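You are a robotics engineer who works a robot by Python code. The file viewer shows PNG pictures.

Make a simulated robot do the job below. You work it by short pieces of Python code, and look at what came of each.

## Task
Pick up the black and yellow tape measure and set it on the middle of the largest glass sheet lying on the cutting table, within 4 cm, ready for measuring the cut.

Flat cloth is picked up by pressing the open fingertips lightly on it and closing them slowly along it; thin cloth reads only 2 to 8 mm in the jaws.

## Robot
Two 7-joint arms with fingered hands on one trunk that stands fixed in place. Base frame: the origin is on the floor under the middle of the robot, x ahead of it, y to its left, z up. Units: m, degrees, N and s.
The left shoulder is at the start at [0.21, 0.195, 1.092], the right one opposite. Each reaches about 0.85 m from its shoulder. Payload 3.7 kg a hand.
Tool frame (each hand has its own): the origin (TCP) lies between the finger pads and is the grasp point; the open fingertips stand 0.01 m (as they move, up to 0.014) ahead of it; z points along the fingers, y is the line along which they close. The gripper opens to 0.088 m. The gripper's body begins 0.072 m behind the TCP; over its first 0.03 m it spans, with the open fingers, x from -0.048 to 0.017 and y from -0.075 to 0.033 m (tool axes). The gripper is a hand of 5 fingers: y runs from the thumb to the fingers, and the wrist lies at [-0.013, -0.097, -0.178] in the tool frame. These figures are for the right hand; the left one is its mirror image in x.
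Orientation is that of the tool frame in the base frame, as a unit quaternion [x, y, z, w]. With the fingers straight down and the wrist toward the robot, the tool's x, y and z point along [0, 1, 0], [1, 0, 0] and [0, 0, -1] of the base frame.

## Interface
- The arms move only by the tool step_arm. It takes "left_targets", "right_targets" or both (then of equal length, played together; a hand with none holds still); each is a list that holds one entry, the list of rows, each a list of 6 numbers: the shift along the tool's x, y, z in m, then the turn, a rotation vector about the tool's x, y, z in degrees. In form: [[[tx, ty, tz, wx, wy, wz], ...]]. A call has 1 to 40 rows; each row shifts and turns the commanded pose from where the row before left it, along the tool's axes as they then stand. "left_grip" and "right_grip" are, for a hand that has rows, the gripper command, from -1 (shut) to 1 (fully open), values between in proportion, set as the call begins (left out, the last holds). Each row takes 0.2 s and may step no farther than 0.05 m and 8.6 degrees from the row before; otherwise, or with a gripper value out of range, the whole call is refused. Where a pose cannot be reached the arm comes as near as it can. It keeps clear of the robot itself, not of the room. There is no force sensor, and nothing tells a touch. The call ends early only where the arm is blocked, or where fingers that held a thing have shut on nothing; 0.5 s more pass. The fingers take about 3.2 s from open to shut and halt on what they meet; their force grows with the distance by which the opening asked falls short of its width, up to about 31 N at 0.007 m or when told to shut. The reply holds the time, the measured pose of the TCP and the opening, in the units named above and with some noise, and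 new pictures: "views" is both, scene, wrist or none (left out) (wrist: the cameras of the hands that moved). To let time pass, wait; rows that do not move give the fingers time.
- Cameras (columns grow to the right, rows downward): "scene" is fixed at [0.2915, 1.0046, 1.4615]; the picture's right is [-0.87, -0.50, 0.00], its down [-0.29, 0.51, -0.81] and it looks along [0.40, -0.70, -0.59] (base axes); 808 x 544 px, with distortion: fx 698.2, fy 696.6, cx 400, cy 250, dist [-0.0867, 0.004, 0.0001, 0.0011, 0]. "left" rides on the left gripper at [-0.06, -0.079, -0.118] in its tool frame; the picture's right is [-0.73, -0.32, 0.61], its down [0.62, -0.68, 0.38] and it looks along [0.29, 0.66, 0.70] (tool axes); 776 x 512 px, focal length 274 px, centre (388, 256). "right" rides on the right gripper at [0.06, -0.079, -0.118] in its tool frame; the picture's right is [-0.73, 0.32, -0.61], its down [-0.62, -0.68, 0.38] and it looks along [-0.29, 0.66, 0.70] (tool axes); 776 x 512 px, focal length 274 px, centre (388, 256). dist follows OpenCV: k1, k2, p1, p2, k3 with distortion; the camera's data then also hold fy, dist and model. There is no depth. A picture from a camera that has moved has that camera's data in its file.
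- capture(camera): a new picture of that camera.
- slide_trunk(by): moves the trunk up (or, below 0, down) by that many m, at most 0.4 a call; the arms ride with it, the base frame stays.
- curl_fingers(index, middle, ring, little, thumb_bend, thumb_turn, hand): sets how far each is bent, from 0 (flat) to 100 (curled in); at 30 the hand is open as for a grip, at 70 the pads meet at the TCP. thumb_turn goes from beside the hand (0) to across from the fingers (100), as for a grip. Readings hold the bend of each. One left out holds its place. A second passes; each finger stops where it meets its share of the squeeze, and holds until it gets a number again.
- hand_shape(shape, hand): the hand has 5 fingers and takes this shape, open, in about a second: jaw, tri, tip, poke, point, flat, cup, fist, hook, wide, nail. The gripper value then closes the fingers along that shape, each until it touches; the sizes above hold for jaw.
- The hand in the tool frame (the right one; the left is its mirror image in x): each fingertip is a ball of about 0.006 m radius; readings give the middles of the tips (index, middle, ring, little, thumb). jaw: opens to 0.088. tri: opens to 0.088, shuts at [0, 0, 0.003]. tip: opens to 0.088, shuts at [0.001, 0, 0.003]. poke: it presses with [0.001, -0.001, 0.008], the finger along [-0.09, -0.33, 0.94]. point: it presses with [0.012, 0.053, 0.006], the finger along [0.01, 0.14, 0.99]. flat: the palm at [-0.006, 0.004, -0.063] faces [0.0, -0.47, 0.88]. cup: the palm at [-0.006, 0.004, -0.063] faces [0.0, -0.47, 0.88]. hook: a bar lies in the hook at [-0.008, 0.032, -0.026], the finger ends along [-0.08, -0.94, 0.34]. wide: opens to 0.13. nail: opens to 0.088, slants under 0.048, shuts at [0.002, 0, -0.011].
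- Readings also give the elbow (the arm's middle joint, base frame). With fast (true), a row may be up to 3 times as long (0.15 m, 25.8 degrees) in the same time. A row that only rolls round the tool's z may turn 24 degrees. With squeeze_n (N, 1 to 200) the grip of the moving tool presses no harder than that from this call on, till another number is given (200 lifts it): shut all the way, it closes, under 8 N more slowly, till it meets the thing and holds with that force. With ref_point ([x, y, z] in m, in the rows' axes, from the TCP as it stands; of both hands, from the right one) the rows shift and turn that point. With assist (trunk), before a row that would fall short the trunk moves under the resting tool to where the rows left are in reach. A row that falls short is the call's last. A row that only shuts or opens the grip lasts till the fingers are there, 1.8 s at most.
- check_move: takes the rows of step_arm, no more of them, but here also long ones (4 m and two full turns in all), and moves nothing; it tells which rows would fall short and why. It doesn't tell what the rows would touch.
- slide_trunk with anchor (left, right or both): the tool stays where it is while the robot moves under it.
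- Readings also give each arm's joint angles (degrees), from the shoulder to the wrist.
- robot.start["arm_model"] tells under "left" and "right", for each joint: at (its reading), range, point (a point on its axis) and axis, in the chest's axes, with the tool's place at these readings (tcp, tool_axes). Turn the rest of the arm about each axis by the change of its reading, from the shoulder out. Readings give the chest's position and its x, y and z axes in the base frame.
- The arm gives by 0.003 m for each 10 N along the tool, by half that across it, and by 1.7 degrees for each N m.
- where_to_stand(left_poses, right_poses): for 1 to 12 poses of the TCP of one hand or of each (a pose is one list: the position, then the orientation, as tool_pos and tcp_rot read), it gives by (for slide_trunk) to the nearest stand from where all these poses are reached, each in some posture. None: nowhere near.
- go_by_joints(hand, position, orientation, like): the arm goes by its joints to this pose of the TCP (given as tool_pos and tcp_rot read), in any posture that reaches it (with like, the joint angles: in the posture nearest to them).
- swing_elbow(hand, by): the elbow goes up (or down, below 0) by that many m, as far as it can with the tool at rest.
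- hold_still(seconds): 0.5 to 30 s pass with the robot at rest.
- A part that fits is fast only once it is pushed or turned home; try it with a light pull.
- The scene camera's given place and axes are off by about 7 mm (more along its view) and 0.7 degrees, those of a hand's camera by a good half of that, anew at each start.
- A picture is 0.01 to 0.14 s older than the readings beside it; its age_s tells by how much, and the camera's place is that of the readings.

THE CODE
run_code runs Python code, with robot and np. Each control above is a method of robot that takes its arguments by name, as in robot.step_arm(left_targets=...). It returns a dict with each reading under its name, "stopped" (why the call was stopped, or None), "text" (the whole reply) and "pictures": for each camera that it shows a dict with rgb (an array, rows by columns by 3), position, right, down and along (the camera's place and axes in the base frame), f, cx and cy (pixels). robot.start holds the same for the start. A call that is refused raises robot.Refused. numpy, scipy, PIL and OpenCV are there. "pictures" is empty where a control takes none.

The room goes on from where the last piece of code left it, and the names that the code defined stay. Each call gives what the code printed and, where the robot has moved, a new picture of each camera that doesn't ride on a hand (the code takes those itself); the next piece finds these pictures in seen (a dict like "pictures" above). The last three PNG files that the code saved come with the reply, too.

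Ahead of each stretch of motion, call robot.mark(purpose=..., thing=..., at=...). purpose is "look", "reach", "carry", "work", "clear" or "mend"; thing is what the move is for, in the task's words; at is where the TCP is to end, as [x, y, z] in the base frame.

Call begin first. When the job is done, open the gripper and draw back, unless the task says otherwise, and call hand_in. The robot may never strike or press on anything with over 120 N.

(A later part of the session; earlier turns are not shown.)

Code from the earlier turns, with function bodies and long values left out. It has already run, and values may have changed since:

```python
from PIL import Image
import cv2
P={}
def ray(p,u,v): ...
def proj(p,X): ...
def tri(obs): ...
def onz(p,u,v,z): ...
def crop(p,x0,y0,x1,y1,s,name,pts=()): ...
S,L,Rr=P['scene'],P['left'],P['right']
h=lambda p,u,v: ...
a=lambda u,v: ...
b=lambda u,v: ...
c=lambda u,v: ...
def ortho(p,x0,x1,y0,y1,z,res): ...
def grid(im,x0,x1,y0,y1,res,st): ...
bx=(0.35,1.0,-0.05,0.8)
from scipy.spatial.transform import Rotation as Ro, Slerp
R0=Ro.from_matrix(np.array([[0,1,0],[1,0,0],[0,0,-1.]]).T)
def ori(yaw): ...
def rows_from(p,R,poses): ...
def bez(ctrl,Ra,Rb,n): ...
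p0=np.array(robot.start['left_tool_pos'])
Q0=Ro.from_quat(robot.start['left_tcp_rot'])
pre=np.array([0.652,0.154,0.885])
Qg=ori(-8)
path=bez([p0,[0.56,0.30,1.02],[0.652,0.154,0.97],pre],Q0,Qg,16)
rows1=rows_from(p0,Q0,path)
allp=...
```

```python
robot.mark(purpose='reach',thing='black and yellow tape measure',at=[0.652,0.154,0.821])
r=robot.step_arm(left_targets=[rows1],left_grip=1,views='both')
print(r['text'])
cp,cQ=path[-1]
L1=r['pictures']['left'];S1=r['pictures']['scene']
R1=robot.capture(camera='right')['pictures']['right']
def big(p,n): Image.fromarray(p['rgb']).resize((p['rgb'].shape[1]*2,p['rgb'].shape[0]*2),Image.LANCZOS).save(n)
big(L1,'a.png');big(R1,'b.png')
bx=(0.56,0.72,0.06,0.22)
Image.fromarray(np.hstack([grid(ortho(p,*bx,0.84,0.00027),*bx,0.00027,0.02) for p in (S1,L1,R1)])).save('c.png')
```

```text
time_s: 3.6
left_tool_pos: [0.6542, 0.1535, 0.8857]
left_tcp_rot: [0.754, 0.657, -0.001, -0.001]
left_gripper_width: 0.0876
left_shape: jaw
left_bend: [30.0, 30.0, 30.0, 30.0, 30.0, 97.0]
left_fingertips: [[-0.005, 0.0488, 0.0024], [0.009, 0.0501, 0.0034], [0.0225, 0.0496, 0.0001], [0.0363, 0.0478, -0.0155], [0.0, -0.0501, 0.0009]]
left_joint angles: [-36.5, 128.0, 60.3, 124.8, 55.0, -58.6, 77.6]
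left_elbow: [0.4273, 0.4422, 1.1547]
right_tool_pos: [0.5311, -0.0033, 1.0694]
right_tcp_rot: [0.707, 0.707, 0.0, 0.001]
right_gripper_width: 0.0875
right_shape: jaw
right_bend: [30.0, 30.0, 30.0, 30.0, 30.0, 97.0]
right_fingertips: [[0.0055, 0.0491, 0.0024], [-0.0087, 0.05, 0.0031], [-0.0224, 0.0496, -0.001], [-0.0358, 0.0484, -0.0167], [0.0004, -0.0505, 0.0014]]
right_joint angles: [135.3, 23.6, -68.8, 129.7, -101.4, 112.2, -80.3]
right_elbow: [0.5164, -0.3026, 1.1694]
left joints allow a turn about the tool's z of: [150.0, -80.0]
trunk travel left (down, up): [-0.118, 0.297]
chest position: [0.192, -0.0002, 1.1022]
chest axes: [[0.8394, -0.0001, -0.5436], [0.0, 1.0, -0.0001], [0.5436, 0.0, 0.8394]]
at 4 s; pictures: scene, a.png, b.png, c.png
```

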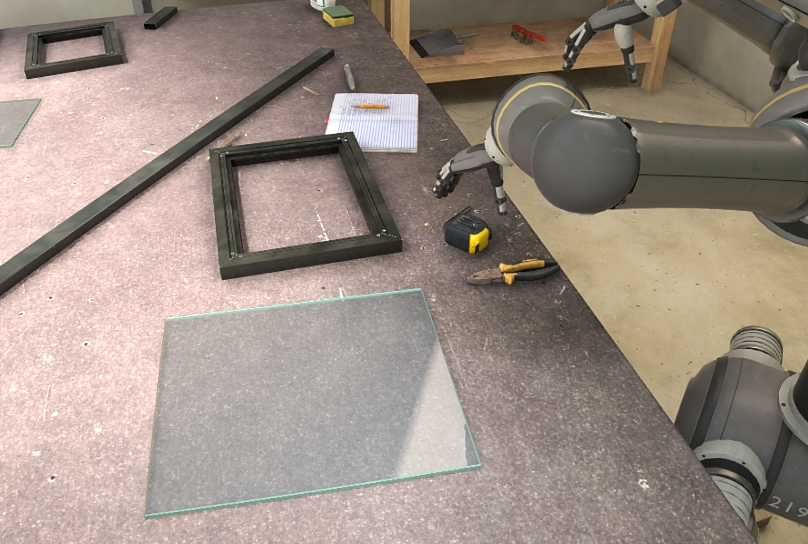

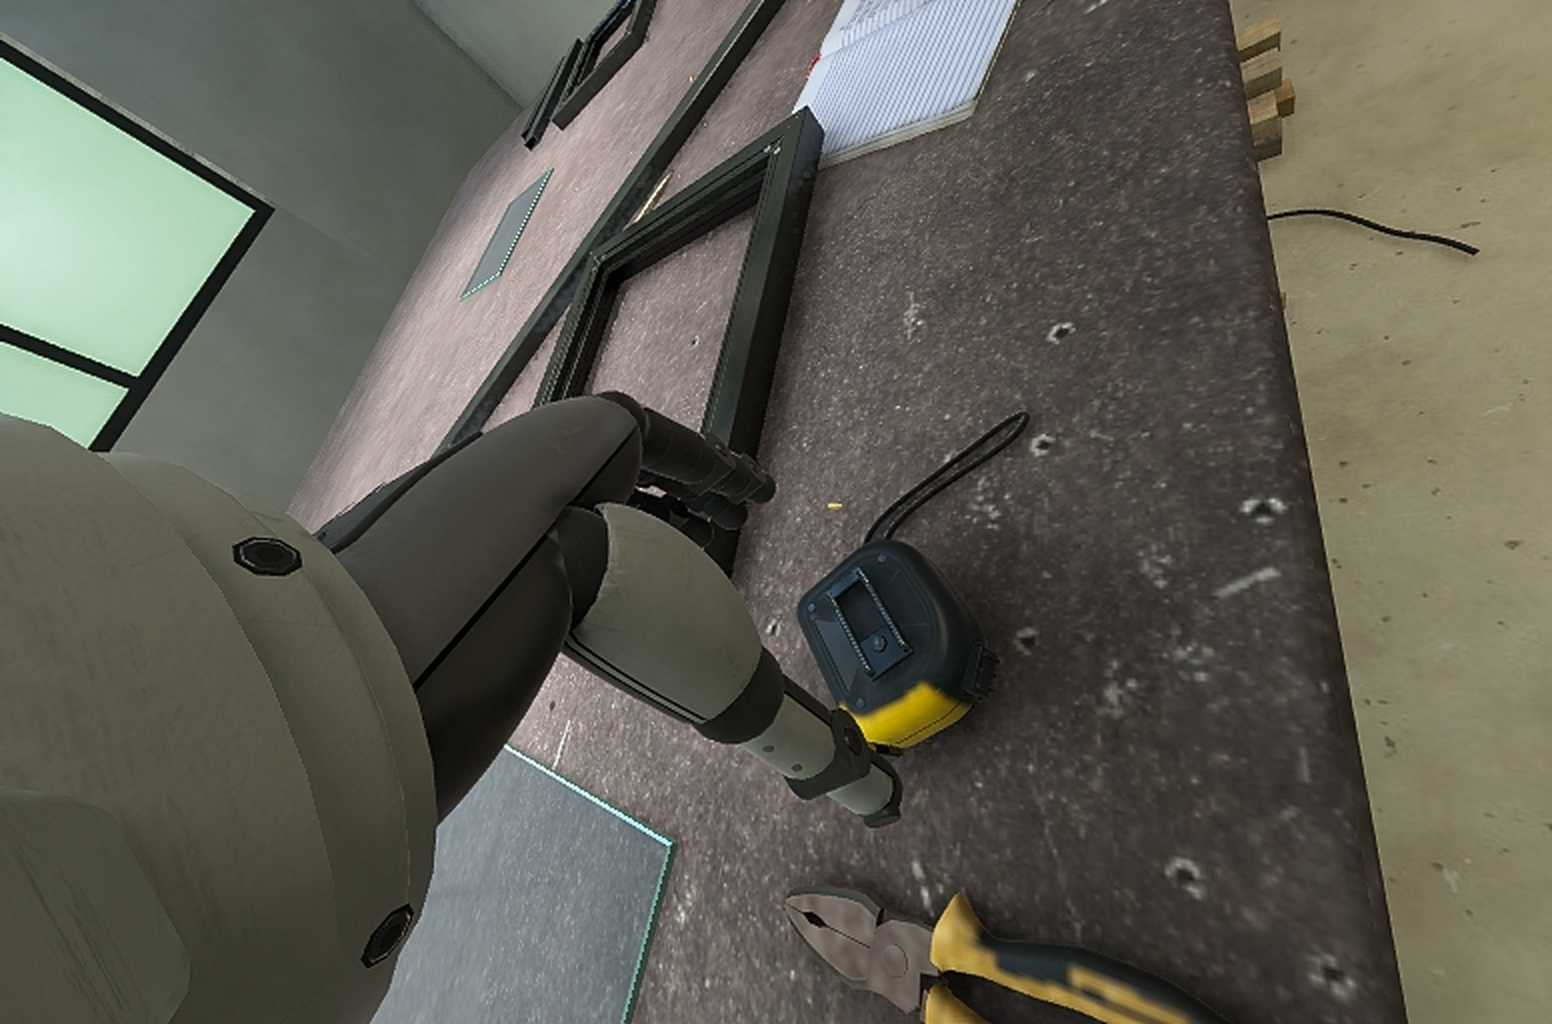

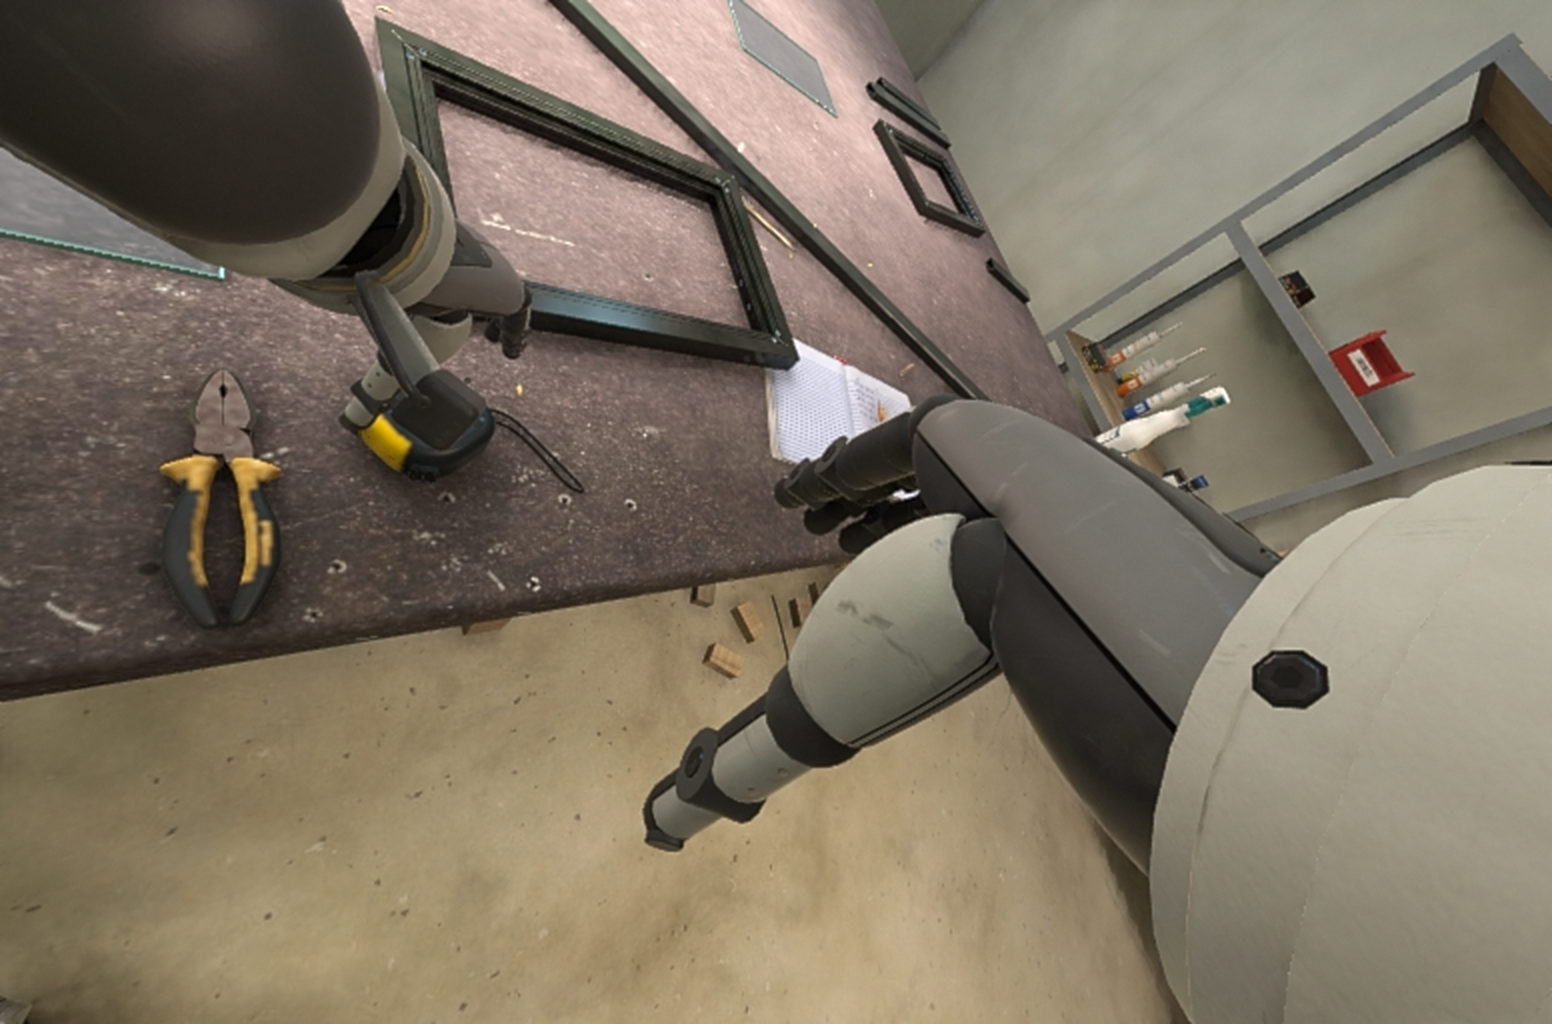

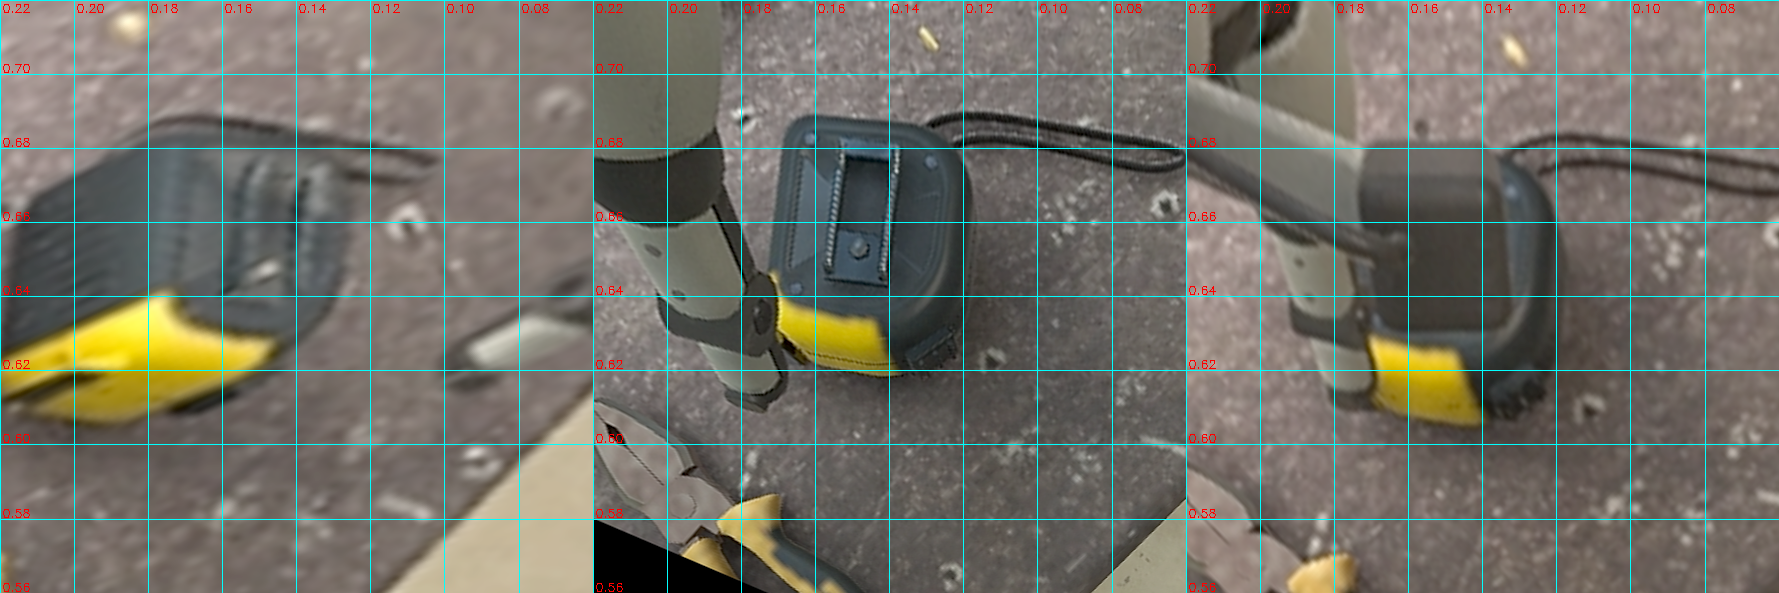

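```python
from scipy.optimize import least_squares
r=robot.capture(camera='left');L1b=r['pictures']['left']
print(L1['position'],L1b['position'],L1['along'],L1b['along'])
g=lambda p:cv2.cvtColor(p['rgb'],cv2.COLOR_RGB2GRAY).astype(np.float32)[200:400,400:600]
print(cv2.phaseCorrelate(g(L1),g(L1b)))
T={'corner':([h(S,843,578),h(L,978,328),h(Rr,223,277),h(L1,673,845)],0),
'c2':([h(S,962,933),h(L,867,695)],0),'c3':([h(S,331,638),h(L,707,363)],0),
'frame':([h(S,803,501),h(L,997,239),h(Rr,415,309)],1),
'crumb':([h(S,853,449),b(165,503),c(997,245),h(L1,835,506)],1),
'spot':([h(S,1287,966),h(L,1120,927)],1),
'screw':([a(588,415),b(465,515),c(545,402),h(L1,880,643)],0),
'yel':([a(730,450),b(595,540),c(462,520),h(L1,921,682)],0),
'strap':([a(548,205),b(840,108),c(1308,758),h(L1,1025,414)],0),
'hole':([a(625,256),b(888,178),c(1225,800),h(L1,1043,445)],1),
'hole2':([b(812,575),c(635,790),h(L1,1027,640)],1),
'small':([h(S,81,198),h(L,746,32),h(Rr,836,116),h(L1,552,169)],0),
'frtop':([h(S,706,264),h(L1,806,106)],0)}
def which(p): return 0 if p['f']>600 else (2 if (p is Rr or p is R1) else 1)
def corr(p,x,i=None):
    i=which(p) if i is None else i
    e=x[6*i:6*i+6];M=np.c_[p['right'],p['down'],p['along']]
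    q=dict(p);q['position']=p['position']+M@e[:3];M=M@Ro.from_rotvec(e[3:]).as_matrix()
    q['right'],q['down'],q['along']=M.T;return q
sig=np.r_[[.005,.005,.008],[.008]*3,[.003]*3,[.005]*3,[.003]*3,[.005]*3]
def res(x):
    o=list(x[:18]/sig)
    for k,(obs,fl) in enumerate(T.values()):
        X=x[19+3*k:22+3*k]
        for p,u,v in obs:o+=list((proj(corr(p,x),X)-[u,v])/0.7)
        if fl:o.append((X[2]-x[18])/0.001)
    return np.array(o)
x0=np.r_[np.zeros(18),0.803,np.concatenate([tri(o)[0] for o,_ in T.values()])]
sol=least_squares(res,x0,x_scale=0.01);X=sol.x
print(sol.cost,X[:18].reshape(3,6),'table',X[18])
for k,n in enumerate(T):print(n,X[19+3*k:22+3*k])
zt=X[19+3*7+2]
Image.fromarray(np.hstack([grid(ortho(corr(p,X),*bx,zt-0.002,0.00027),*bx,0.00027,0.02) for p in (L,L1,Rr)])).save('c.png')
cs=np.array([onz(*h(corr(S,X),u,v),X[18]+0.003) for u,v in [(843,578),(962,933),(290,1032),(331,638)]]);print(cs,cs.mean(0))
```

```text
[0.5667 0.1039 1.0056] [0.5667 0.1039 1.0056] [ 0.6894  0.1975 -0.697 ] [ 0.6894  0.1975 -0.697 ]
((-0.008419472926533444, 0.003685669913878087), 0.9959465688705444)
8.712782709030158 [[-0.0028  0.0006  0.0034 -0.0028 -0.0009 -0.0062]
 [ 0.0011  0.003  -0.0018 -0.0002  0.0008 -0.0036]
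 [ 0.0019 -0.0011  0.0009 -0.0029  0.006   0.003 ]] table 0.7971855331033925
corner [0.6661 0.2948 0.8003]
c2 [0.4572 0.5357 0.797 ]
c3 [0.9463 0.5372 0.7994]
frame [0.7402 0.2255 0.7978]
crumb [0.7421 0.137  0.7971]
spot [0.2886 0.4663 0.797 ]
screw [0.651  0.1496 0.8358]
yel [0.6321 0.1461 0.8346]
strap [0.7014 0.0505 0.7987]
hole [0.6863 0.0563 0.7968]
hole2 [0.6333 0.1151 0.7972]
small [1.768  0.1362 0.801 ]
frtop [ 1.006  -0.0416  0.8266]
[[0.6656 0.2949 0.8002]
 [0.4561 0.538  0.8002]
 [0.7362 0.779  0.8002]
 [0.9457 0.5376 0.8002]] [0.7009 0.5374 0.8002]
at 4 s; pictures: c.png
```

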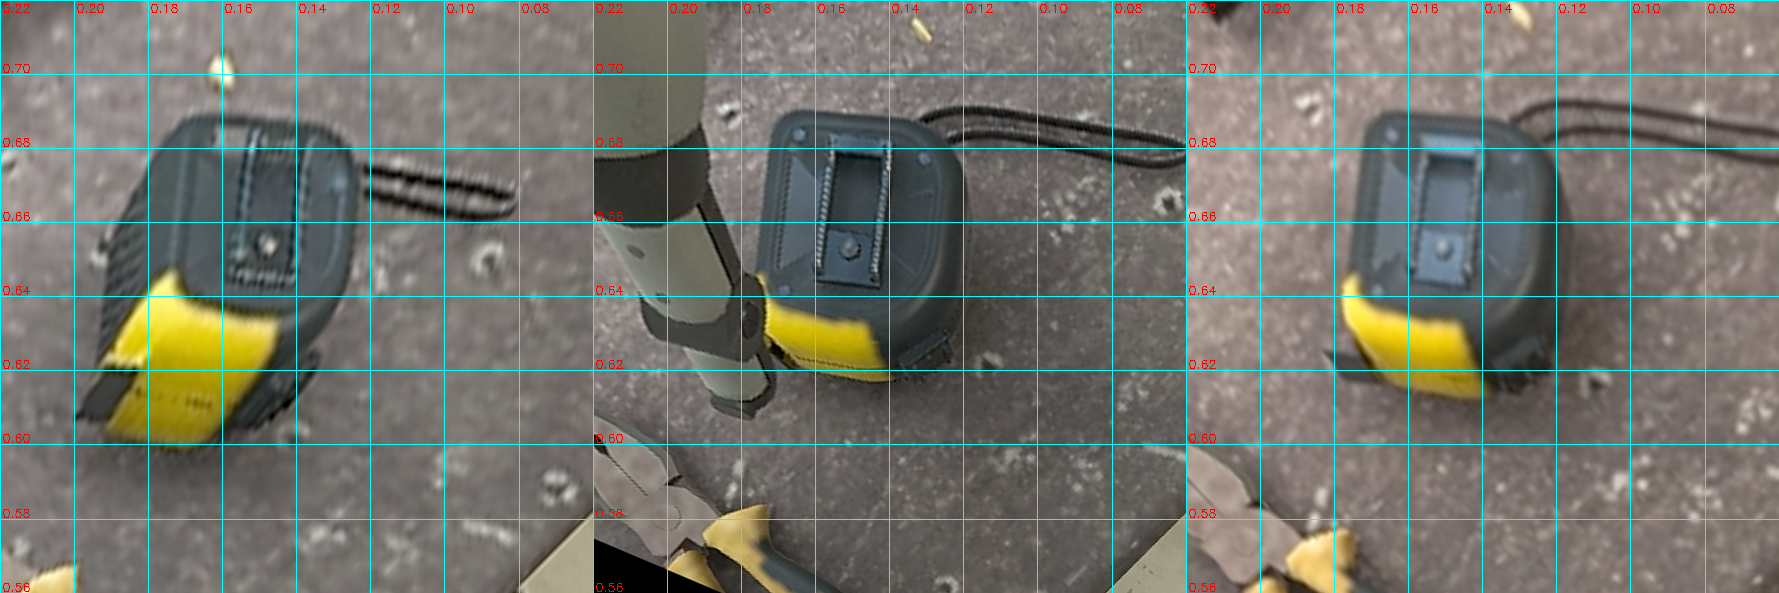

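```python
cp=np.array([0.6542,0.1535,0.8857]);G=np.array([0.658,0.1515,0.816])
robot.mark(purpose='reach',thing='black and yellow tape measure',at=G.tolist())
path=bez([cp,[G[0],G[1],0.865],G],Qg,Qg,6)
r=robot.step_arm(left_targets=[rows_from(cp,Qg,path)]);cp=G
print(r['stopped'],r['left_tool_pos'],r['left_bend'])
if r['stopped'] is None and np.linalg.norm(np.array(r['left_tool_pos'])-G)<0.004:
    r=robot.step_arm(left_targets=[[[0]*6]],left_grip=-1,squeeze_n=18,views='both')
    print(r['text'])
    L2=r['pictures']['left'];S2=r['pictures']['scene'];big(L2,'a.png');crop(S2,400,160,560,300,6,'b.png')
```

```text
None [0.657, 0.1494, 0.8158] [30.0, 30.0, 30.0, 30.0, 30.0, 97.0]
time_s: 7.0
left_tool_pos: [0.656, 0.15, 0.8165]
left_tcp_rot: [0.754, 0.657, -0.001, -0.002]
left_gripper_width: 0.0614
left_shape: jaw
left_bend: [41.0, 41.0, 43.0, 47.0, 45.0, 99.0]
left_fingertips: [[-0.0051, 0.0375, 0.0041], [0.0095, 0.0365, 0.0027], [0.0231, 0.0369, 0.0005], [0.0352, 0.0326, -0.0088], [-0.001, -0.0351, 0.003]]
left_joint angles: [-46.2, 130.4, 58.4, 121.4, 43.1, -55.5, 83.6]
left_elbow: [0.4423, 0.4305, 1.1186]
right_tool_pos: [0.5311, -0.0035, 1.0693]
right_tcp_rot: [0.707, 0.707, 0.0, 0.001]
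right_gripper_width: 0.0875
right_shape: jaw
right_bend: [30.0, 30.0, 30.0, 30.0, 30.0, 97.0]
right_fingertips: [[0.0055, 0.0491, 0.0024], [-0.0087, 0.05, 0.0031], [-0.0224, 0.0496, -0.001], [-0.0358, 0.0484, -0.0167], [0.0004, -0.0505, 0.0014]]
right_joint angles: [135.4, 23.6, -68.7, 129.7, -101.3, 112.2, -80.3]
right_elbow: [0.5177, -0.3008, 1.1705]
left joints allow a turn about the tool's z of: [40.0, -70.0]
trunk travel left (down, up): [-0.118, 0.297]
chest position: [0.1933, -0.0011, 1.1039]
chest axes: [[0.8388, 0.0, -0.5444], [0.0, 1.0, 0.0], [0.5444, 0.0, 0.8388]]
at 7 s; pictures: scene, a.png, b.png
```

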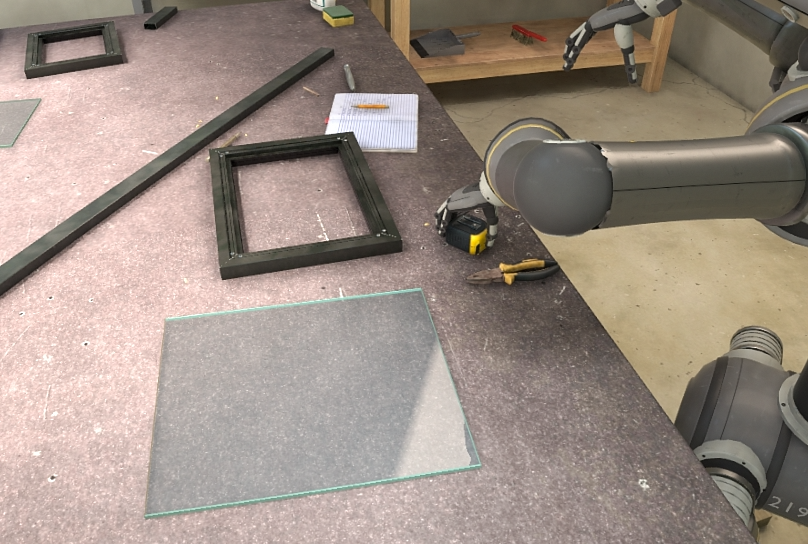

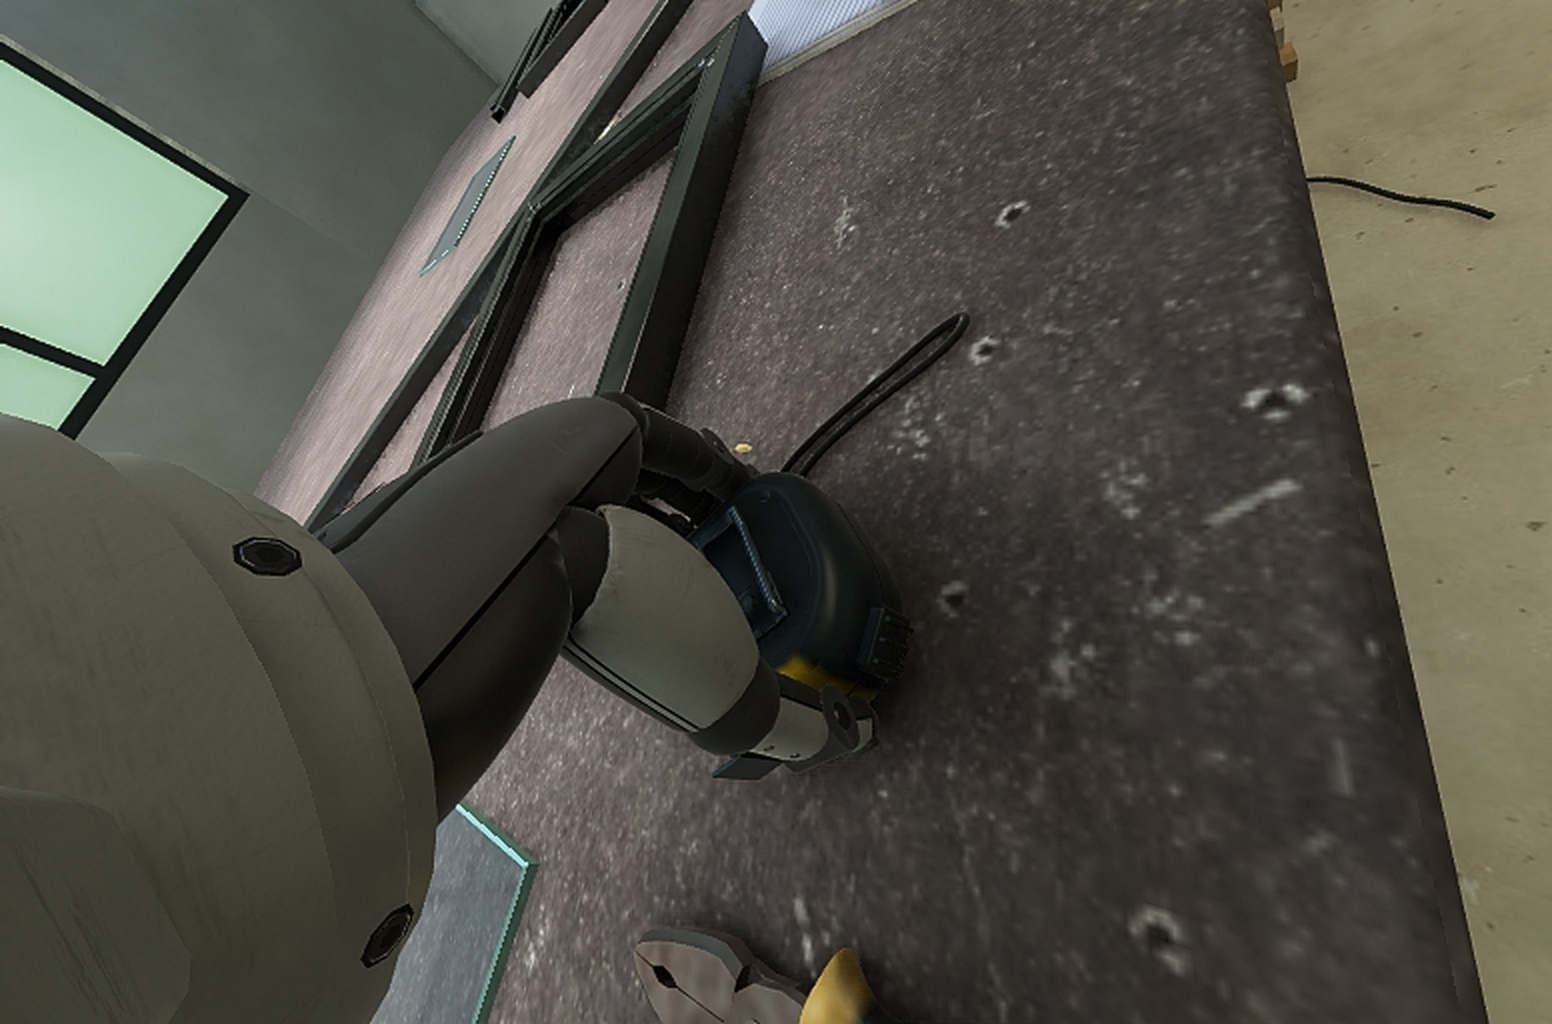

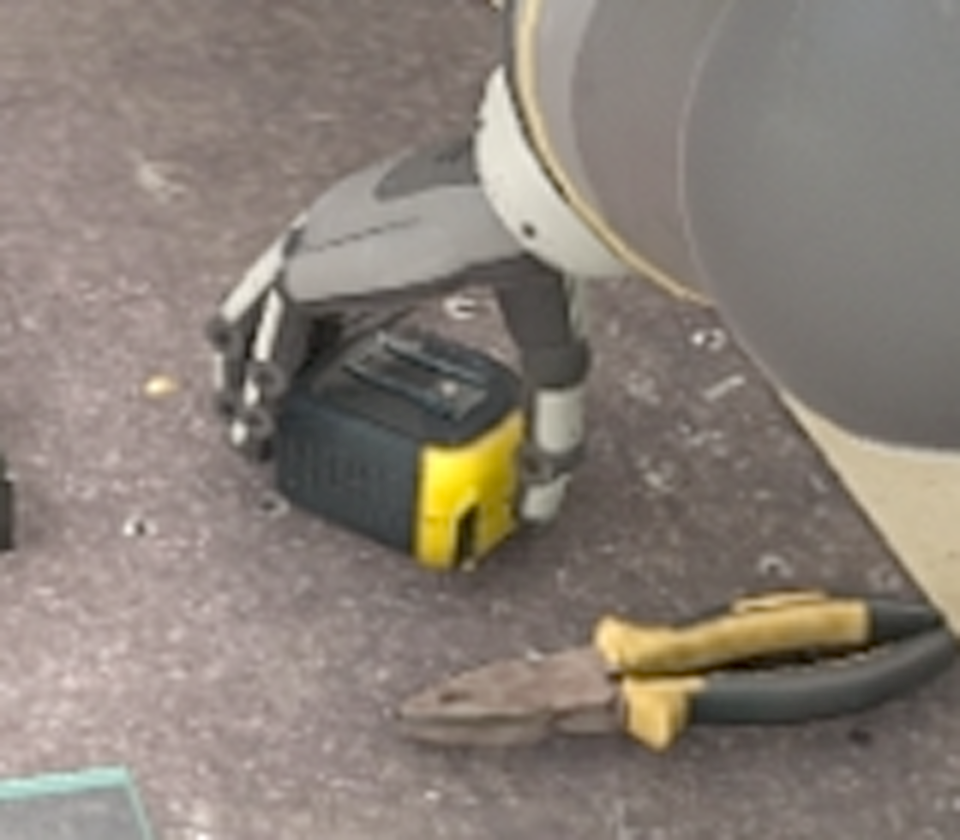

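```python
cp=np.array([0.6565,0.150,0.816]);Qp=ori(5)
H=np.array([0.700,0.540,0.85])
path=bez([cp,[0.656,0.15,0.99],[0.66,0.20,0.95],[0.70,0.54,0.96],H],Qg,Qp,19)
rows=rows_from(cp,Qg,path)
print(np.array([p for p,_ in path]))
ck=robot.check_move(left_targets=[rows]);print(ck['text'])
if 'every row is in reach' in ck['text']:
    robot.mark(purpose='carry',thing='black and yellow tape measure',at=[0.700,0.540,0.821])
    r=robot.step_arm(left_targets=[rows],views='both');print(r['text'])
    L3=r['pictures']['left'];S3=r['pictures']['scene'];big(L3,'a.png');big(S3,'b.png')
    crop(L2,235,405,290,460,16,'c.png')
```

```text
[[0.6565 0.15   0.8195]
 [0.6565 0.1501 0.8301]
 [0.6565 0.1508 0.8473]
 [0.6566 0.1533 0.8706]
 [0.6573 0.161  0.8985]
 [0.6593 0.1811 0.9252]
 [0.6629 0.2149 0.9411]
 [0.6673 0.2547 0.9472]
 [0.672  0.2967 0.9477]
 [0.6768 0.3392 0.9447]
 [0.6815 0.3808 0.9392]
 [0.6861 0.4204 0.9314]
 [0.6903 0.4565 0.9214]
 [0.6939 0.4878 0.9093]
 [0.6968 0.5129 0.8949]
 [0.6988 0.5298 0.8789]
 [0.6997 0.5378 0.8638]
 [0.7    0.5399 0.8535]
 [0.7    0.54   0.85  ]]
every row is in reach
left fingertips at the last pose, as now bent (base frame): [[0.739, 0.539, 0.846], [0.737, 0.553, 0.847], [0.735, 0.567, 0.85], [0.73, 0.578, 0.859], [0.666, 0.537, 0.847]]
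time_s: 11.3
left_tool_pos: [0.7003, 0.5394, 0.8475]
left_tcp_rot: [0.674, 0.739, 0.0, 0.0]
left_gripper_width: 0.0608
left_shape: jaw
left_bend: [41.0, 41.0, 43.0, 46.0, 45.0, 99.0]
left_fingertips: [[-0.0051, 0.0375, 0.0041], [0.0095, 0.0365, 0.0027], [0.0231, 0.0369, 0.0005], [0.0354, 0.0341, -0.0093], [-0.0005, -0.0341, 0.003]]
left_joint angles: [-38.4, 102.4, 54.9, 79.9, 91.8, -37.5, 8.4]
left_elbow: [0.3045, 0.5163, 1.1088]
right_tool_pos: [0.5312, -0.0033, 1.0692]
right_tcp_rot: [0.707, 0.707, 0.0, 0.001]
right_gripper_width: 0.0875
right_shape: jaw
right_bend: [30.0, 30.0, 30.0, 30.0, 30.0, 97.0]
right_fingertips: [[0.0055, 0.0491, 0.0024], [-0.0087, 0.05, 0.0031], [-0.0224, 0.0496, -0.001], [-0.0358, 0.0484, -0.0167], [0.0004, -0.0505, 0.0014]]
right_joint angles: [135.1, 23.6, -68.9, 129.7, -101.5, 112.1, -80.4]
right_elbow: [0.5179, -0.3053, 1.1697]
left joints allow a turn about the tool's z of: [70.0, -140.0]
trunk travel left (down, up): [-0.118, 0.297]
chest position: [0.1921, 0.001, 1.1023]
chest axes: [[0.8403, -0.0001, -0.5422], [0.0, 1.0, -0.0001], [0.5422, 0.0001, 0.8403]]
at 11 s; pictures: scene, a.png, b.png, c.png
```

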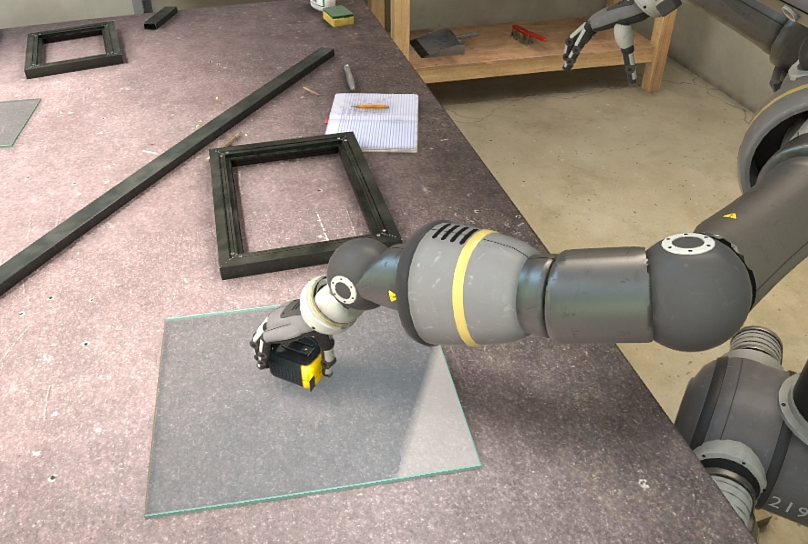

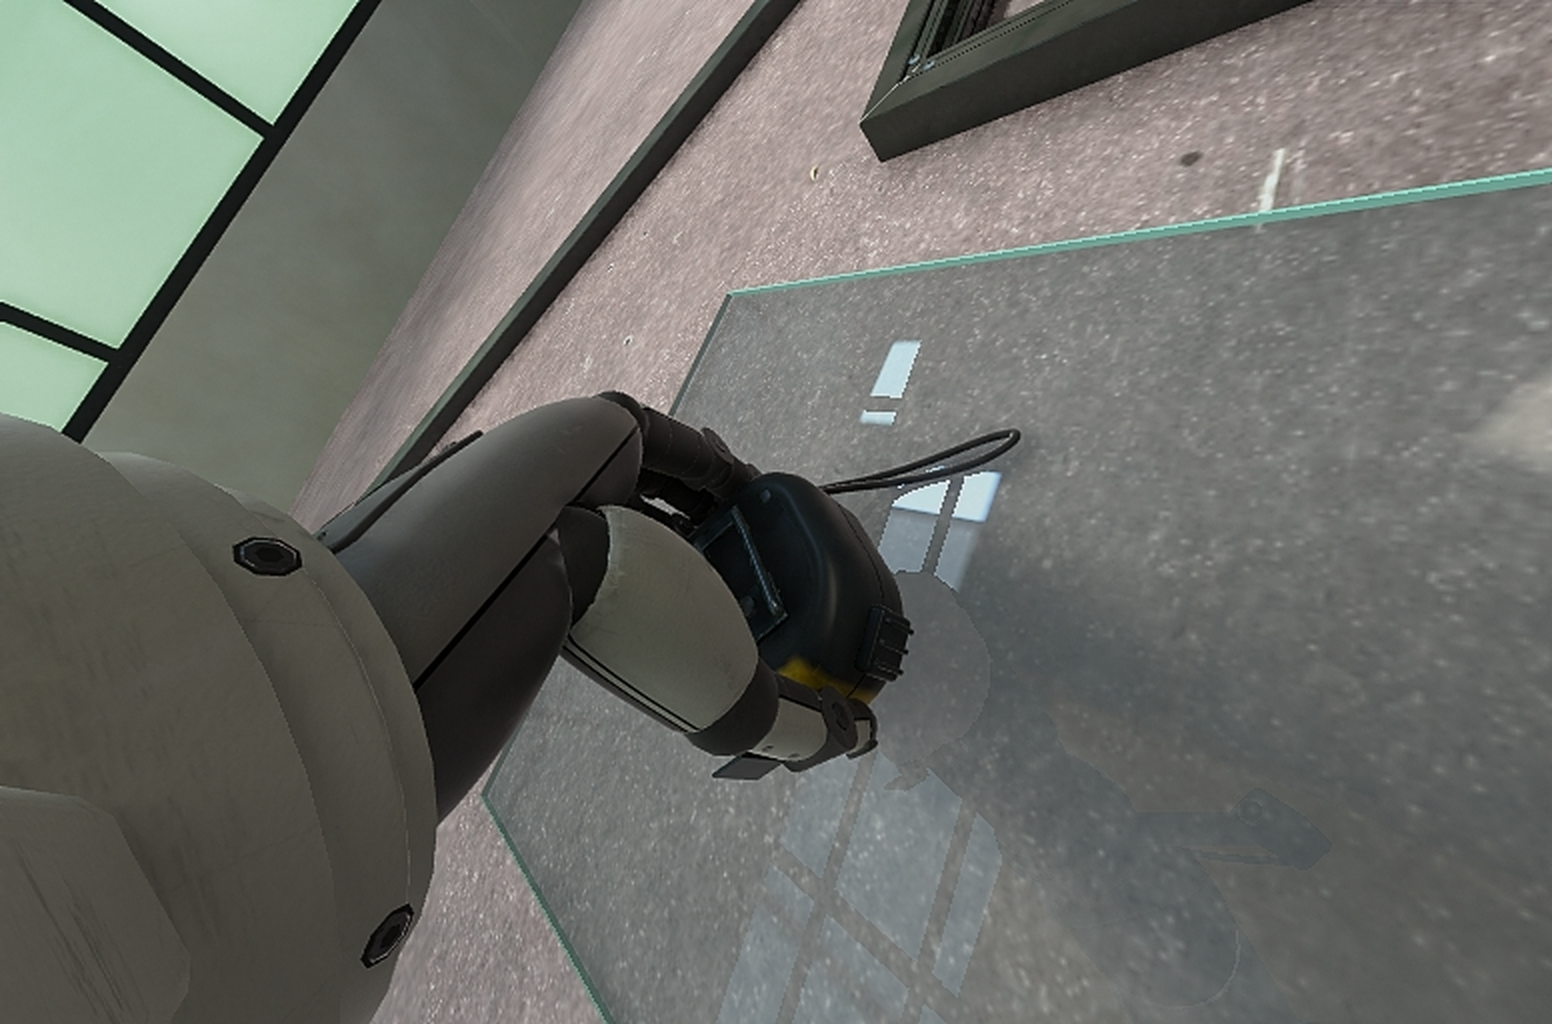

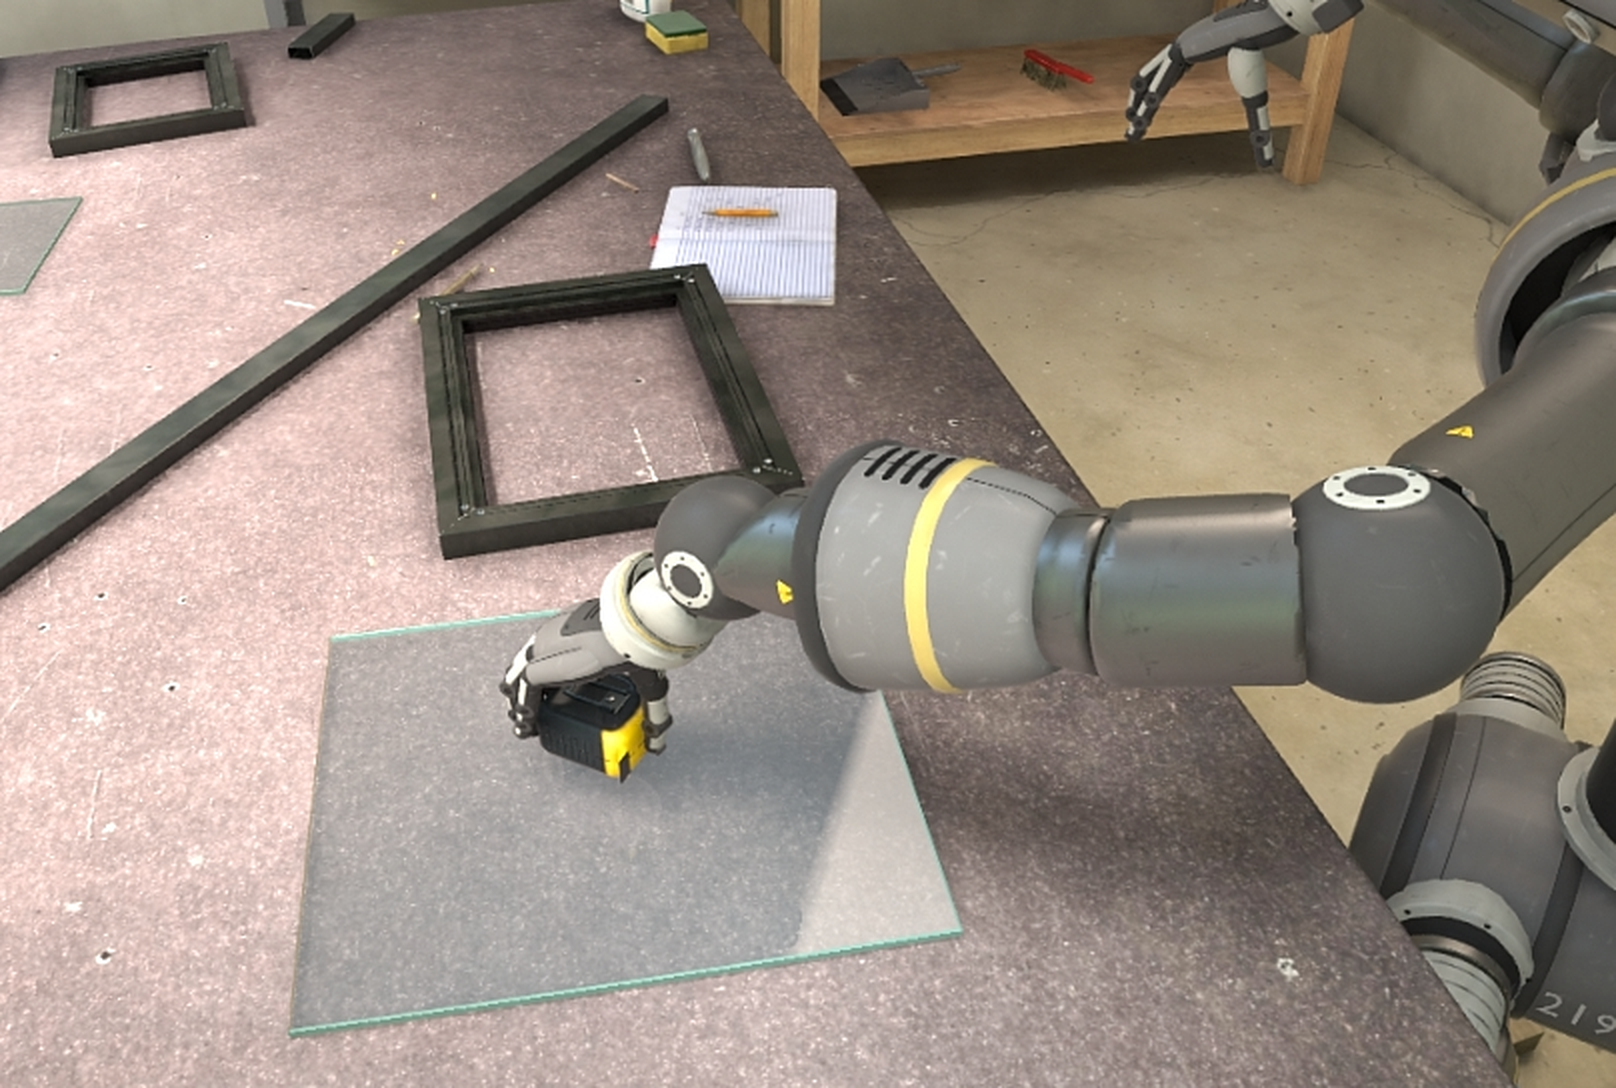

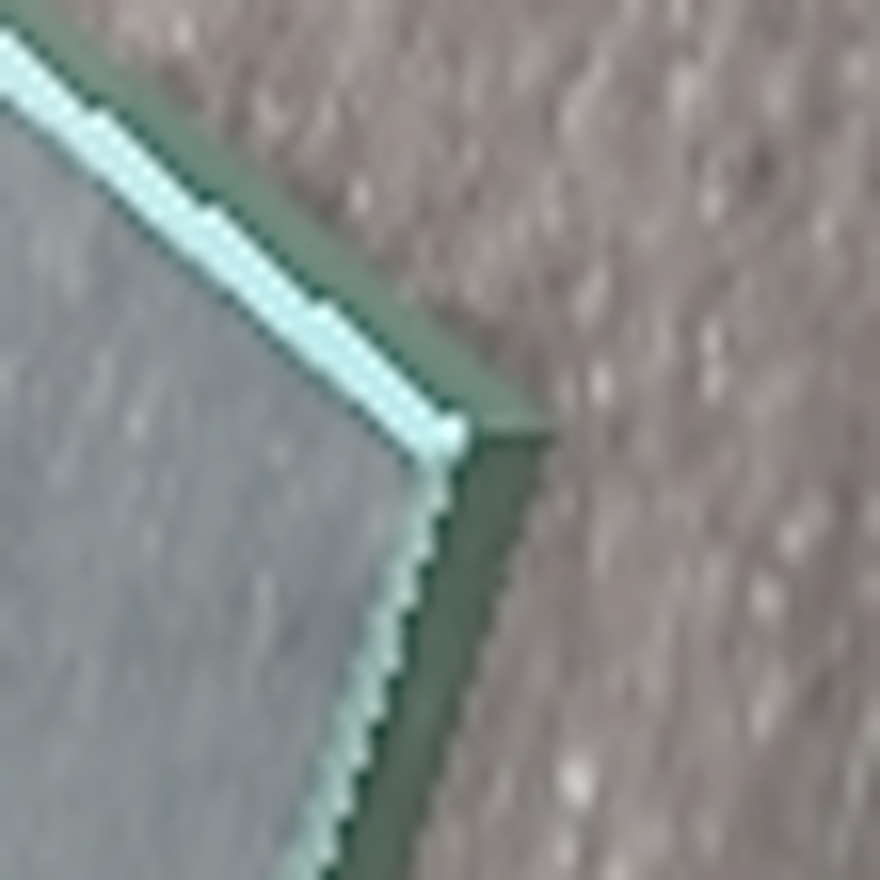

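```python
q=corr(L2,X);B=onz(q,235+558/16-.5,405+432/16-.5,X[18])
for t in (.003,.004,.005,.006):print(t,(proj(q,B+[0,0,t])-[235,405]+.5)*16)
q3=corr(L3,X);print(onz(*h(q3,728,293),0.801),onz(*h(q3,483,796),0.801))
Image.fromarray(np.hstack([ortho(corr(p,X),-0.6,2.6,-0.6,2.4,0.798,0.005) for p in (L,L1,L3)])).save('a.png')
crop(L,170,300,330,512,5,'b.png')
```

```text
0.003 [498.0295 436.3614]
0.004 [477.7156 437.8393]
0.005 [457.2575 439.3277]
0.006 [436.6536 440.8267]
[0.9451 0.5391 0.801 ] [0.7349 0.7768 0.801 ]
at 11 s; pictures: a.png, b.png
```

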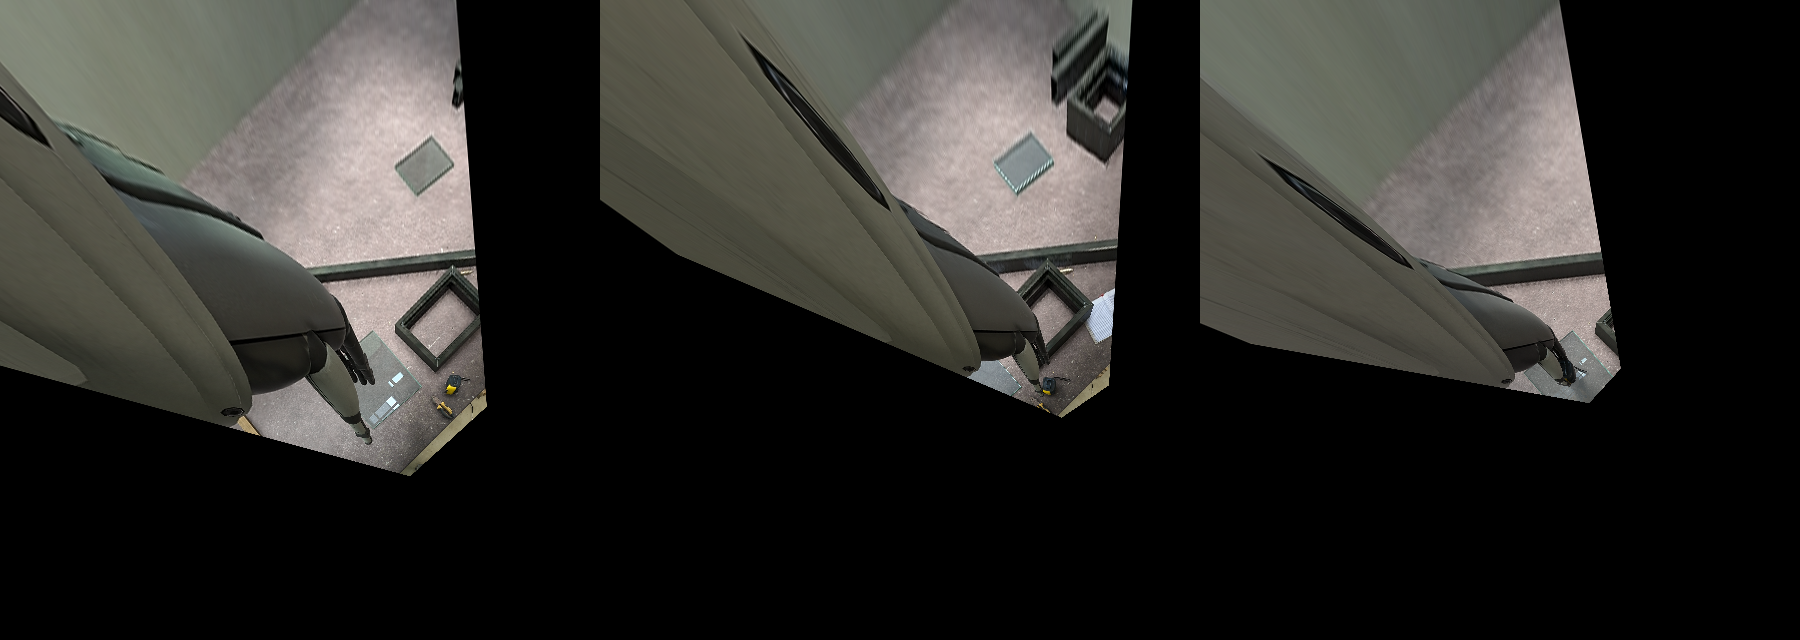

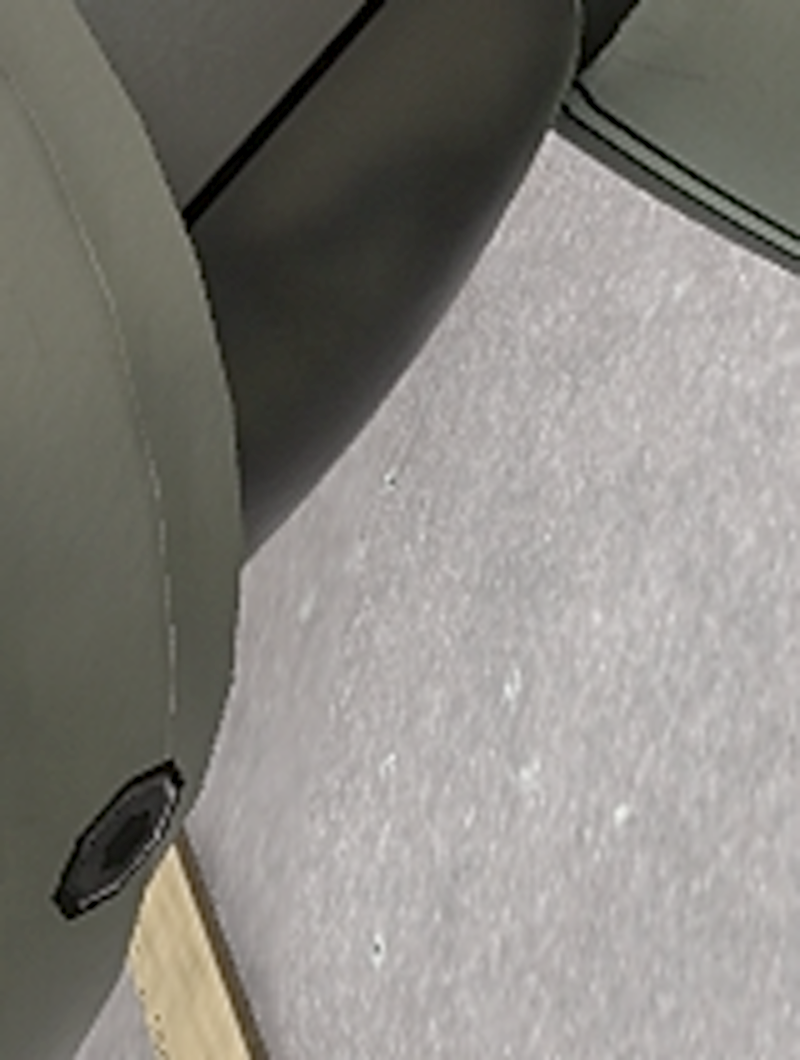

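```python
robot.mark(purpose='carry',thing='black and yellow tape measure',at=[0.700,0.540,0.821])
D=H-[0,0,0.0275]
r=robot.step_arm(left_targets=[rows_from(H,Qp,bez([H,D],Qp,Qp,6))],views='both')
print(r['stopped'],r['left_tool_pos'],r['left_tcp_rot'],r['left_gripper_width'])
L4=r['pictures']['left'];S4=r['pictures']['scene'];big(L4,'a.png');crop(S4,230,300,370,430,7,'b.png')
```

```text
None [0.7006, 0.5398, 0.8233] [0.674, 0.739, 0.0, 0.0] 0.0608
at 13 s; pictures: scene, a.png, b.png
```

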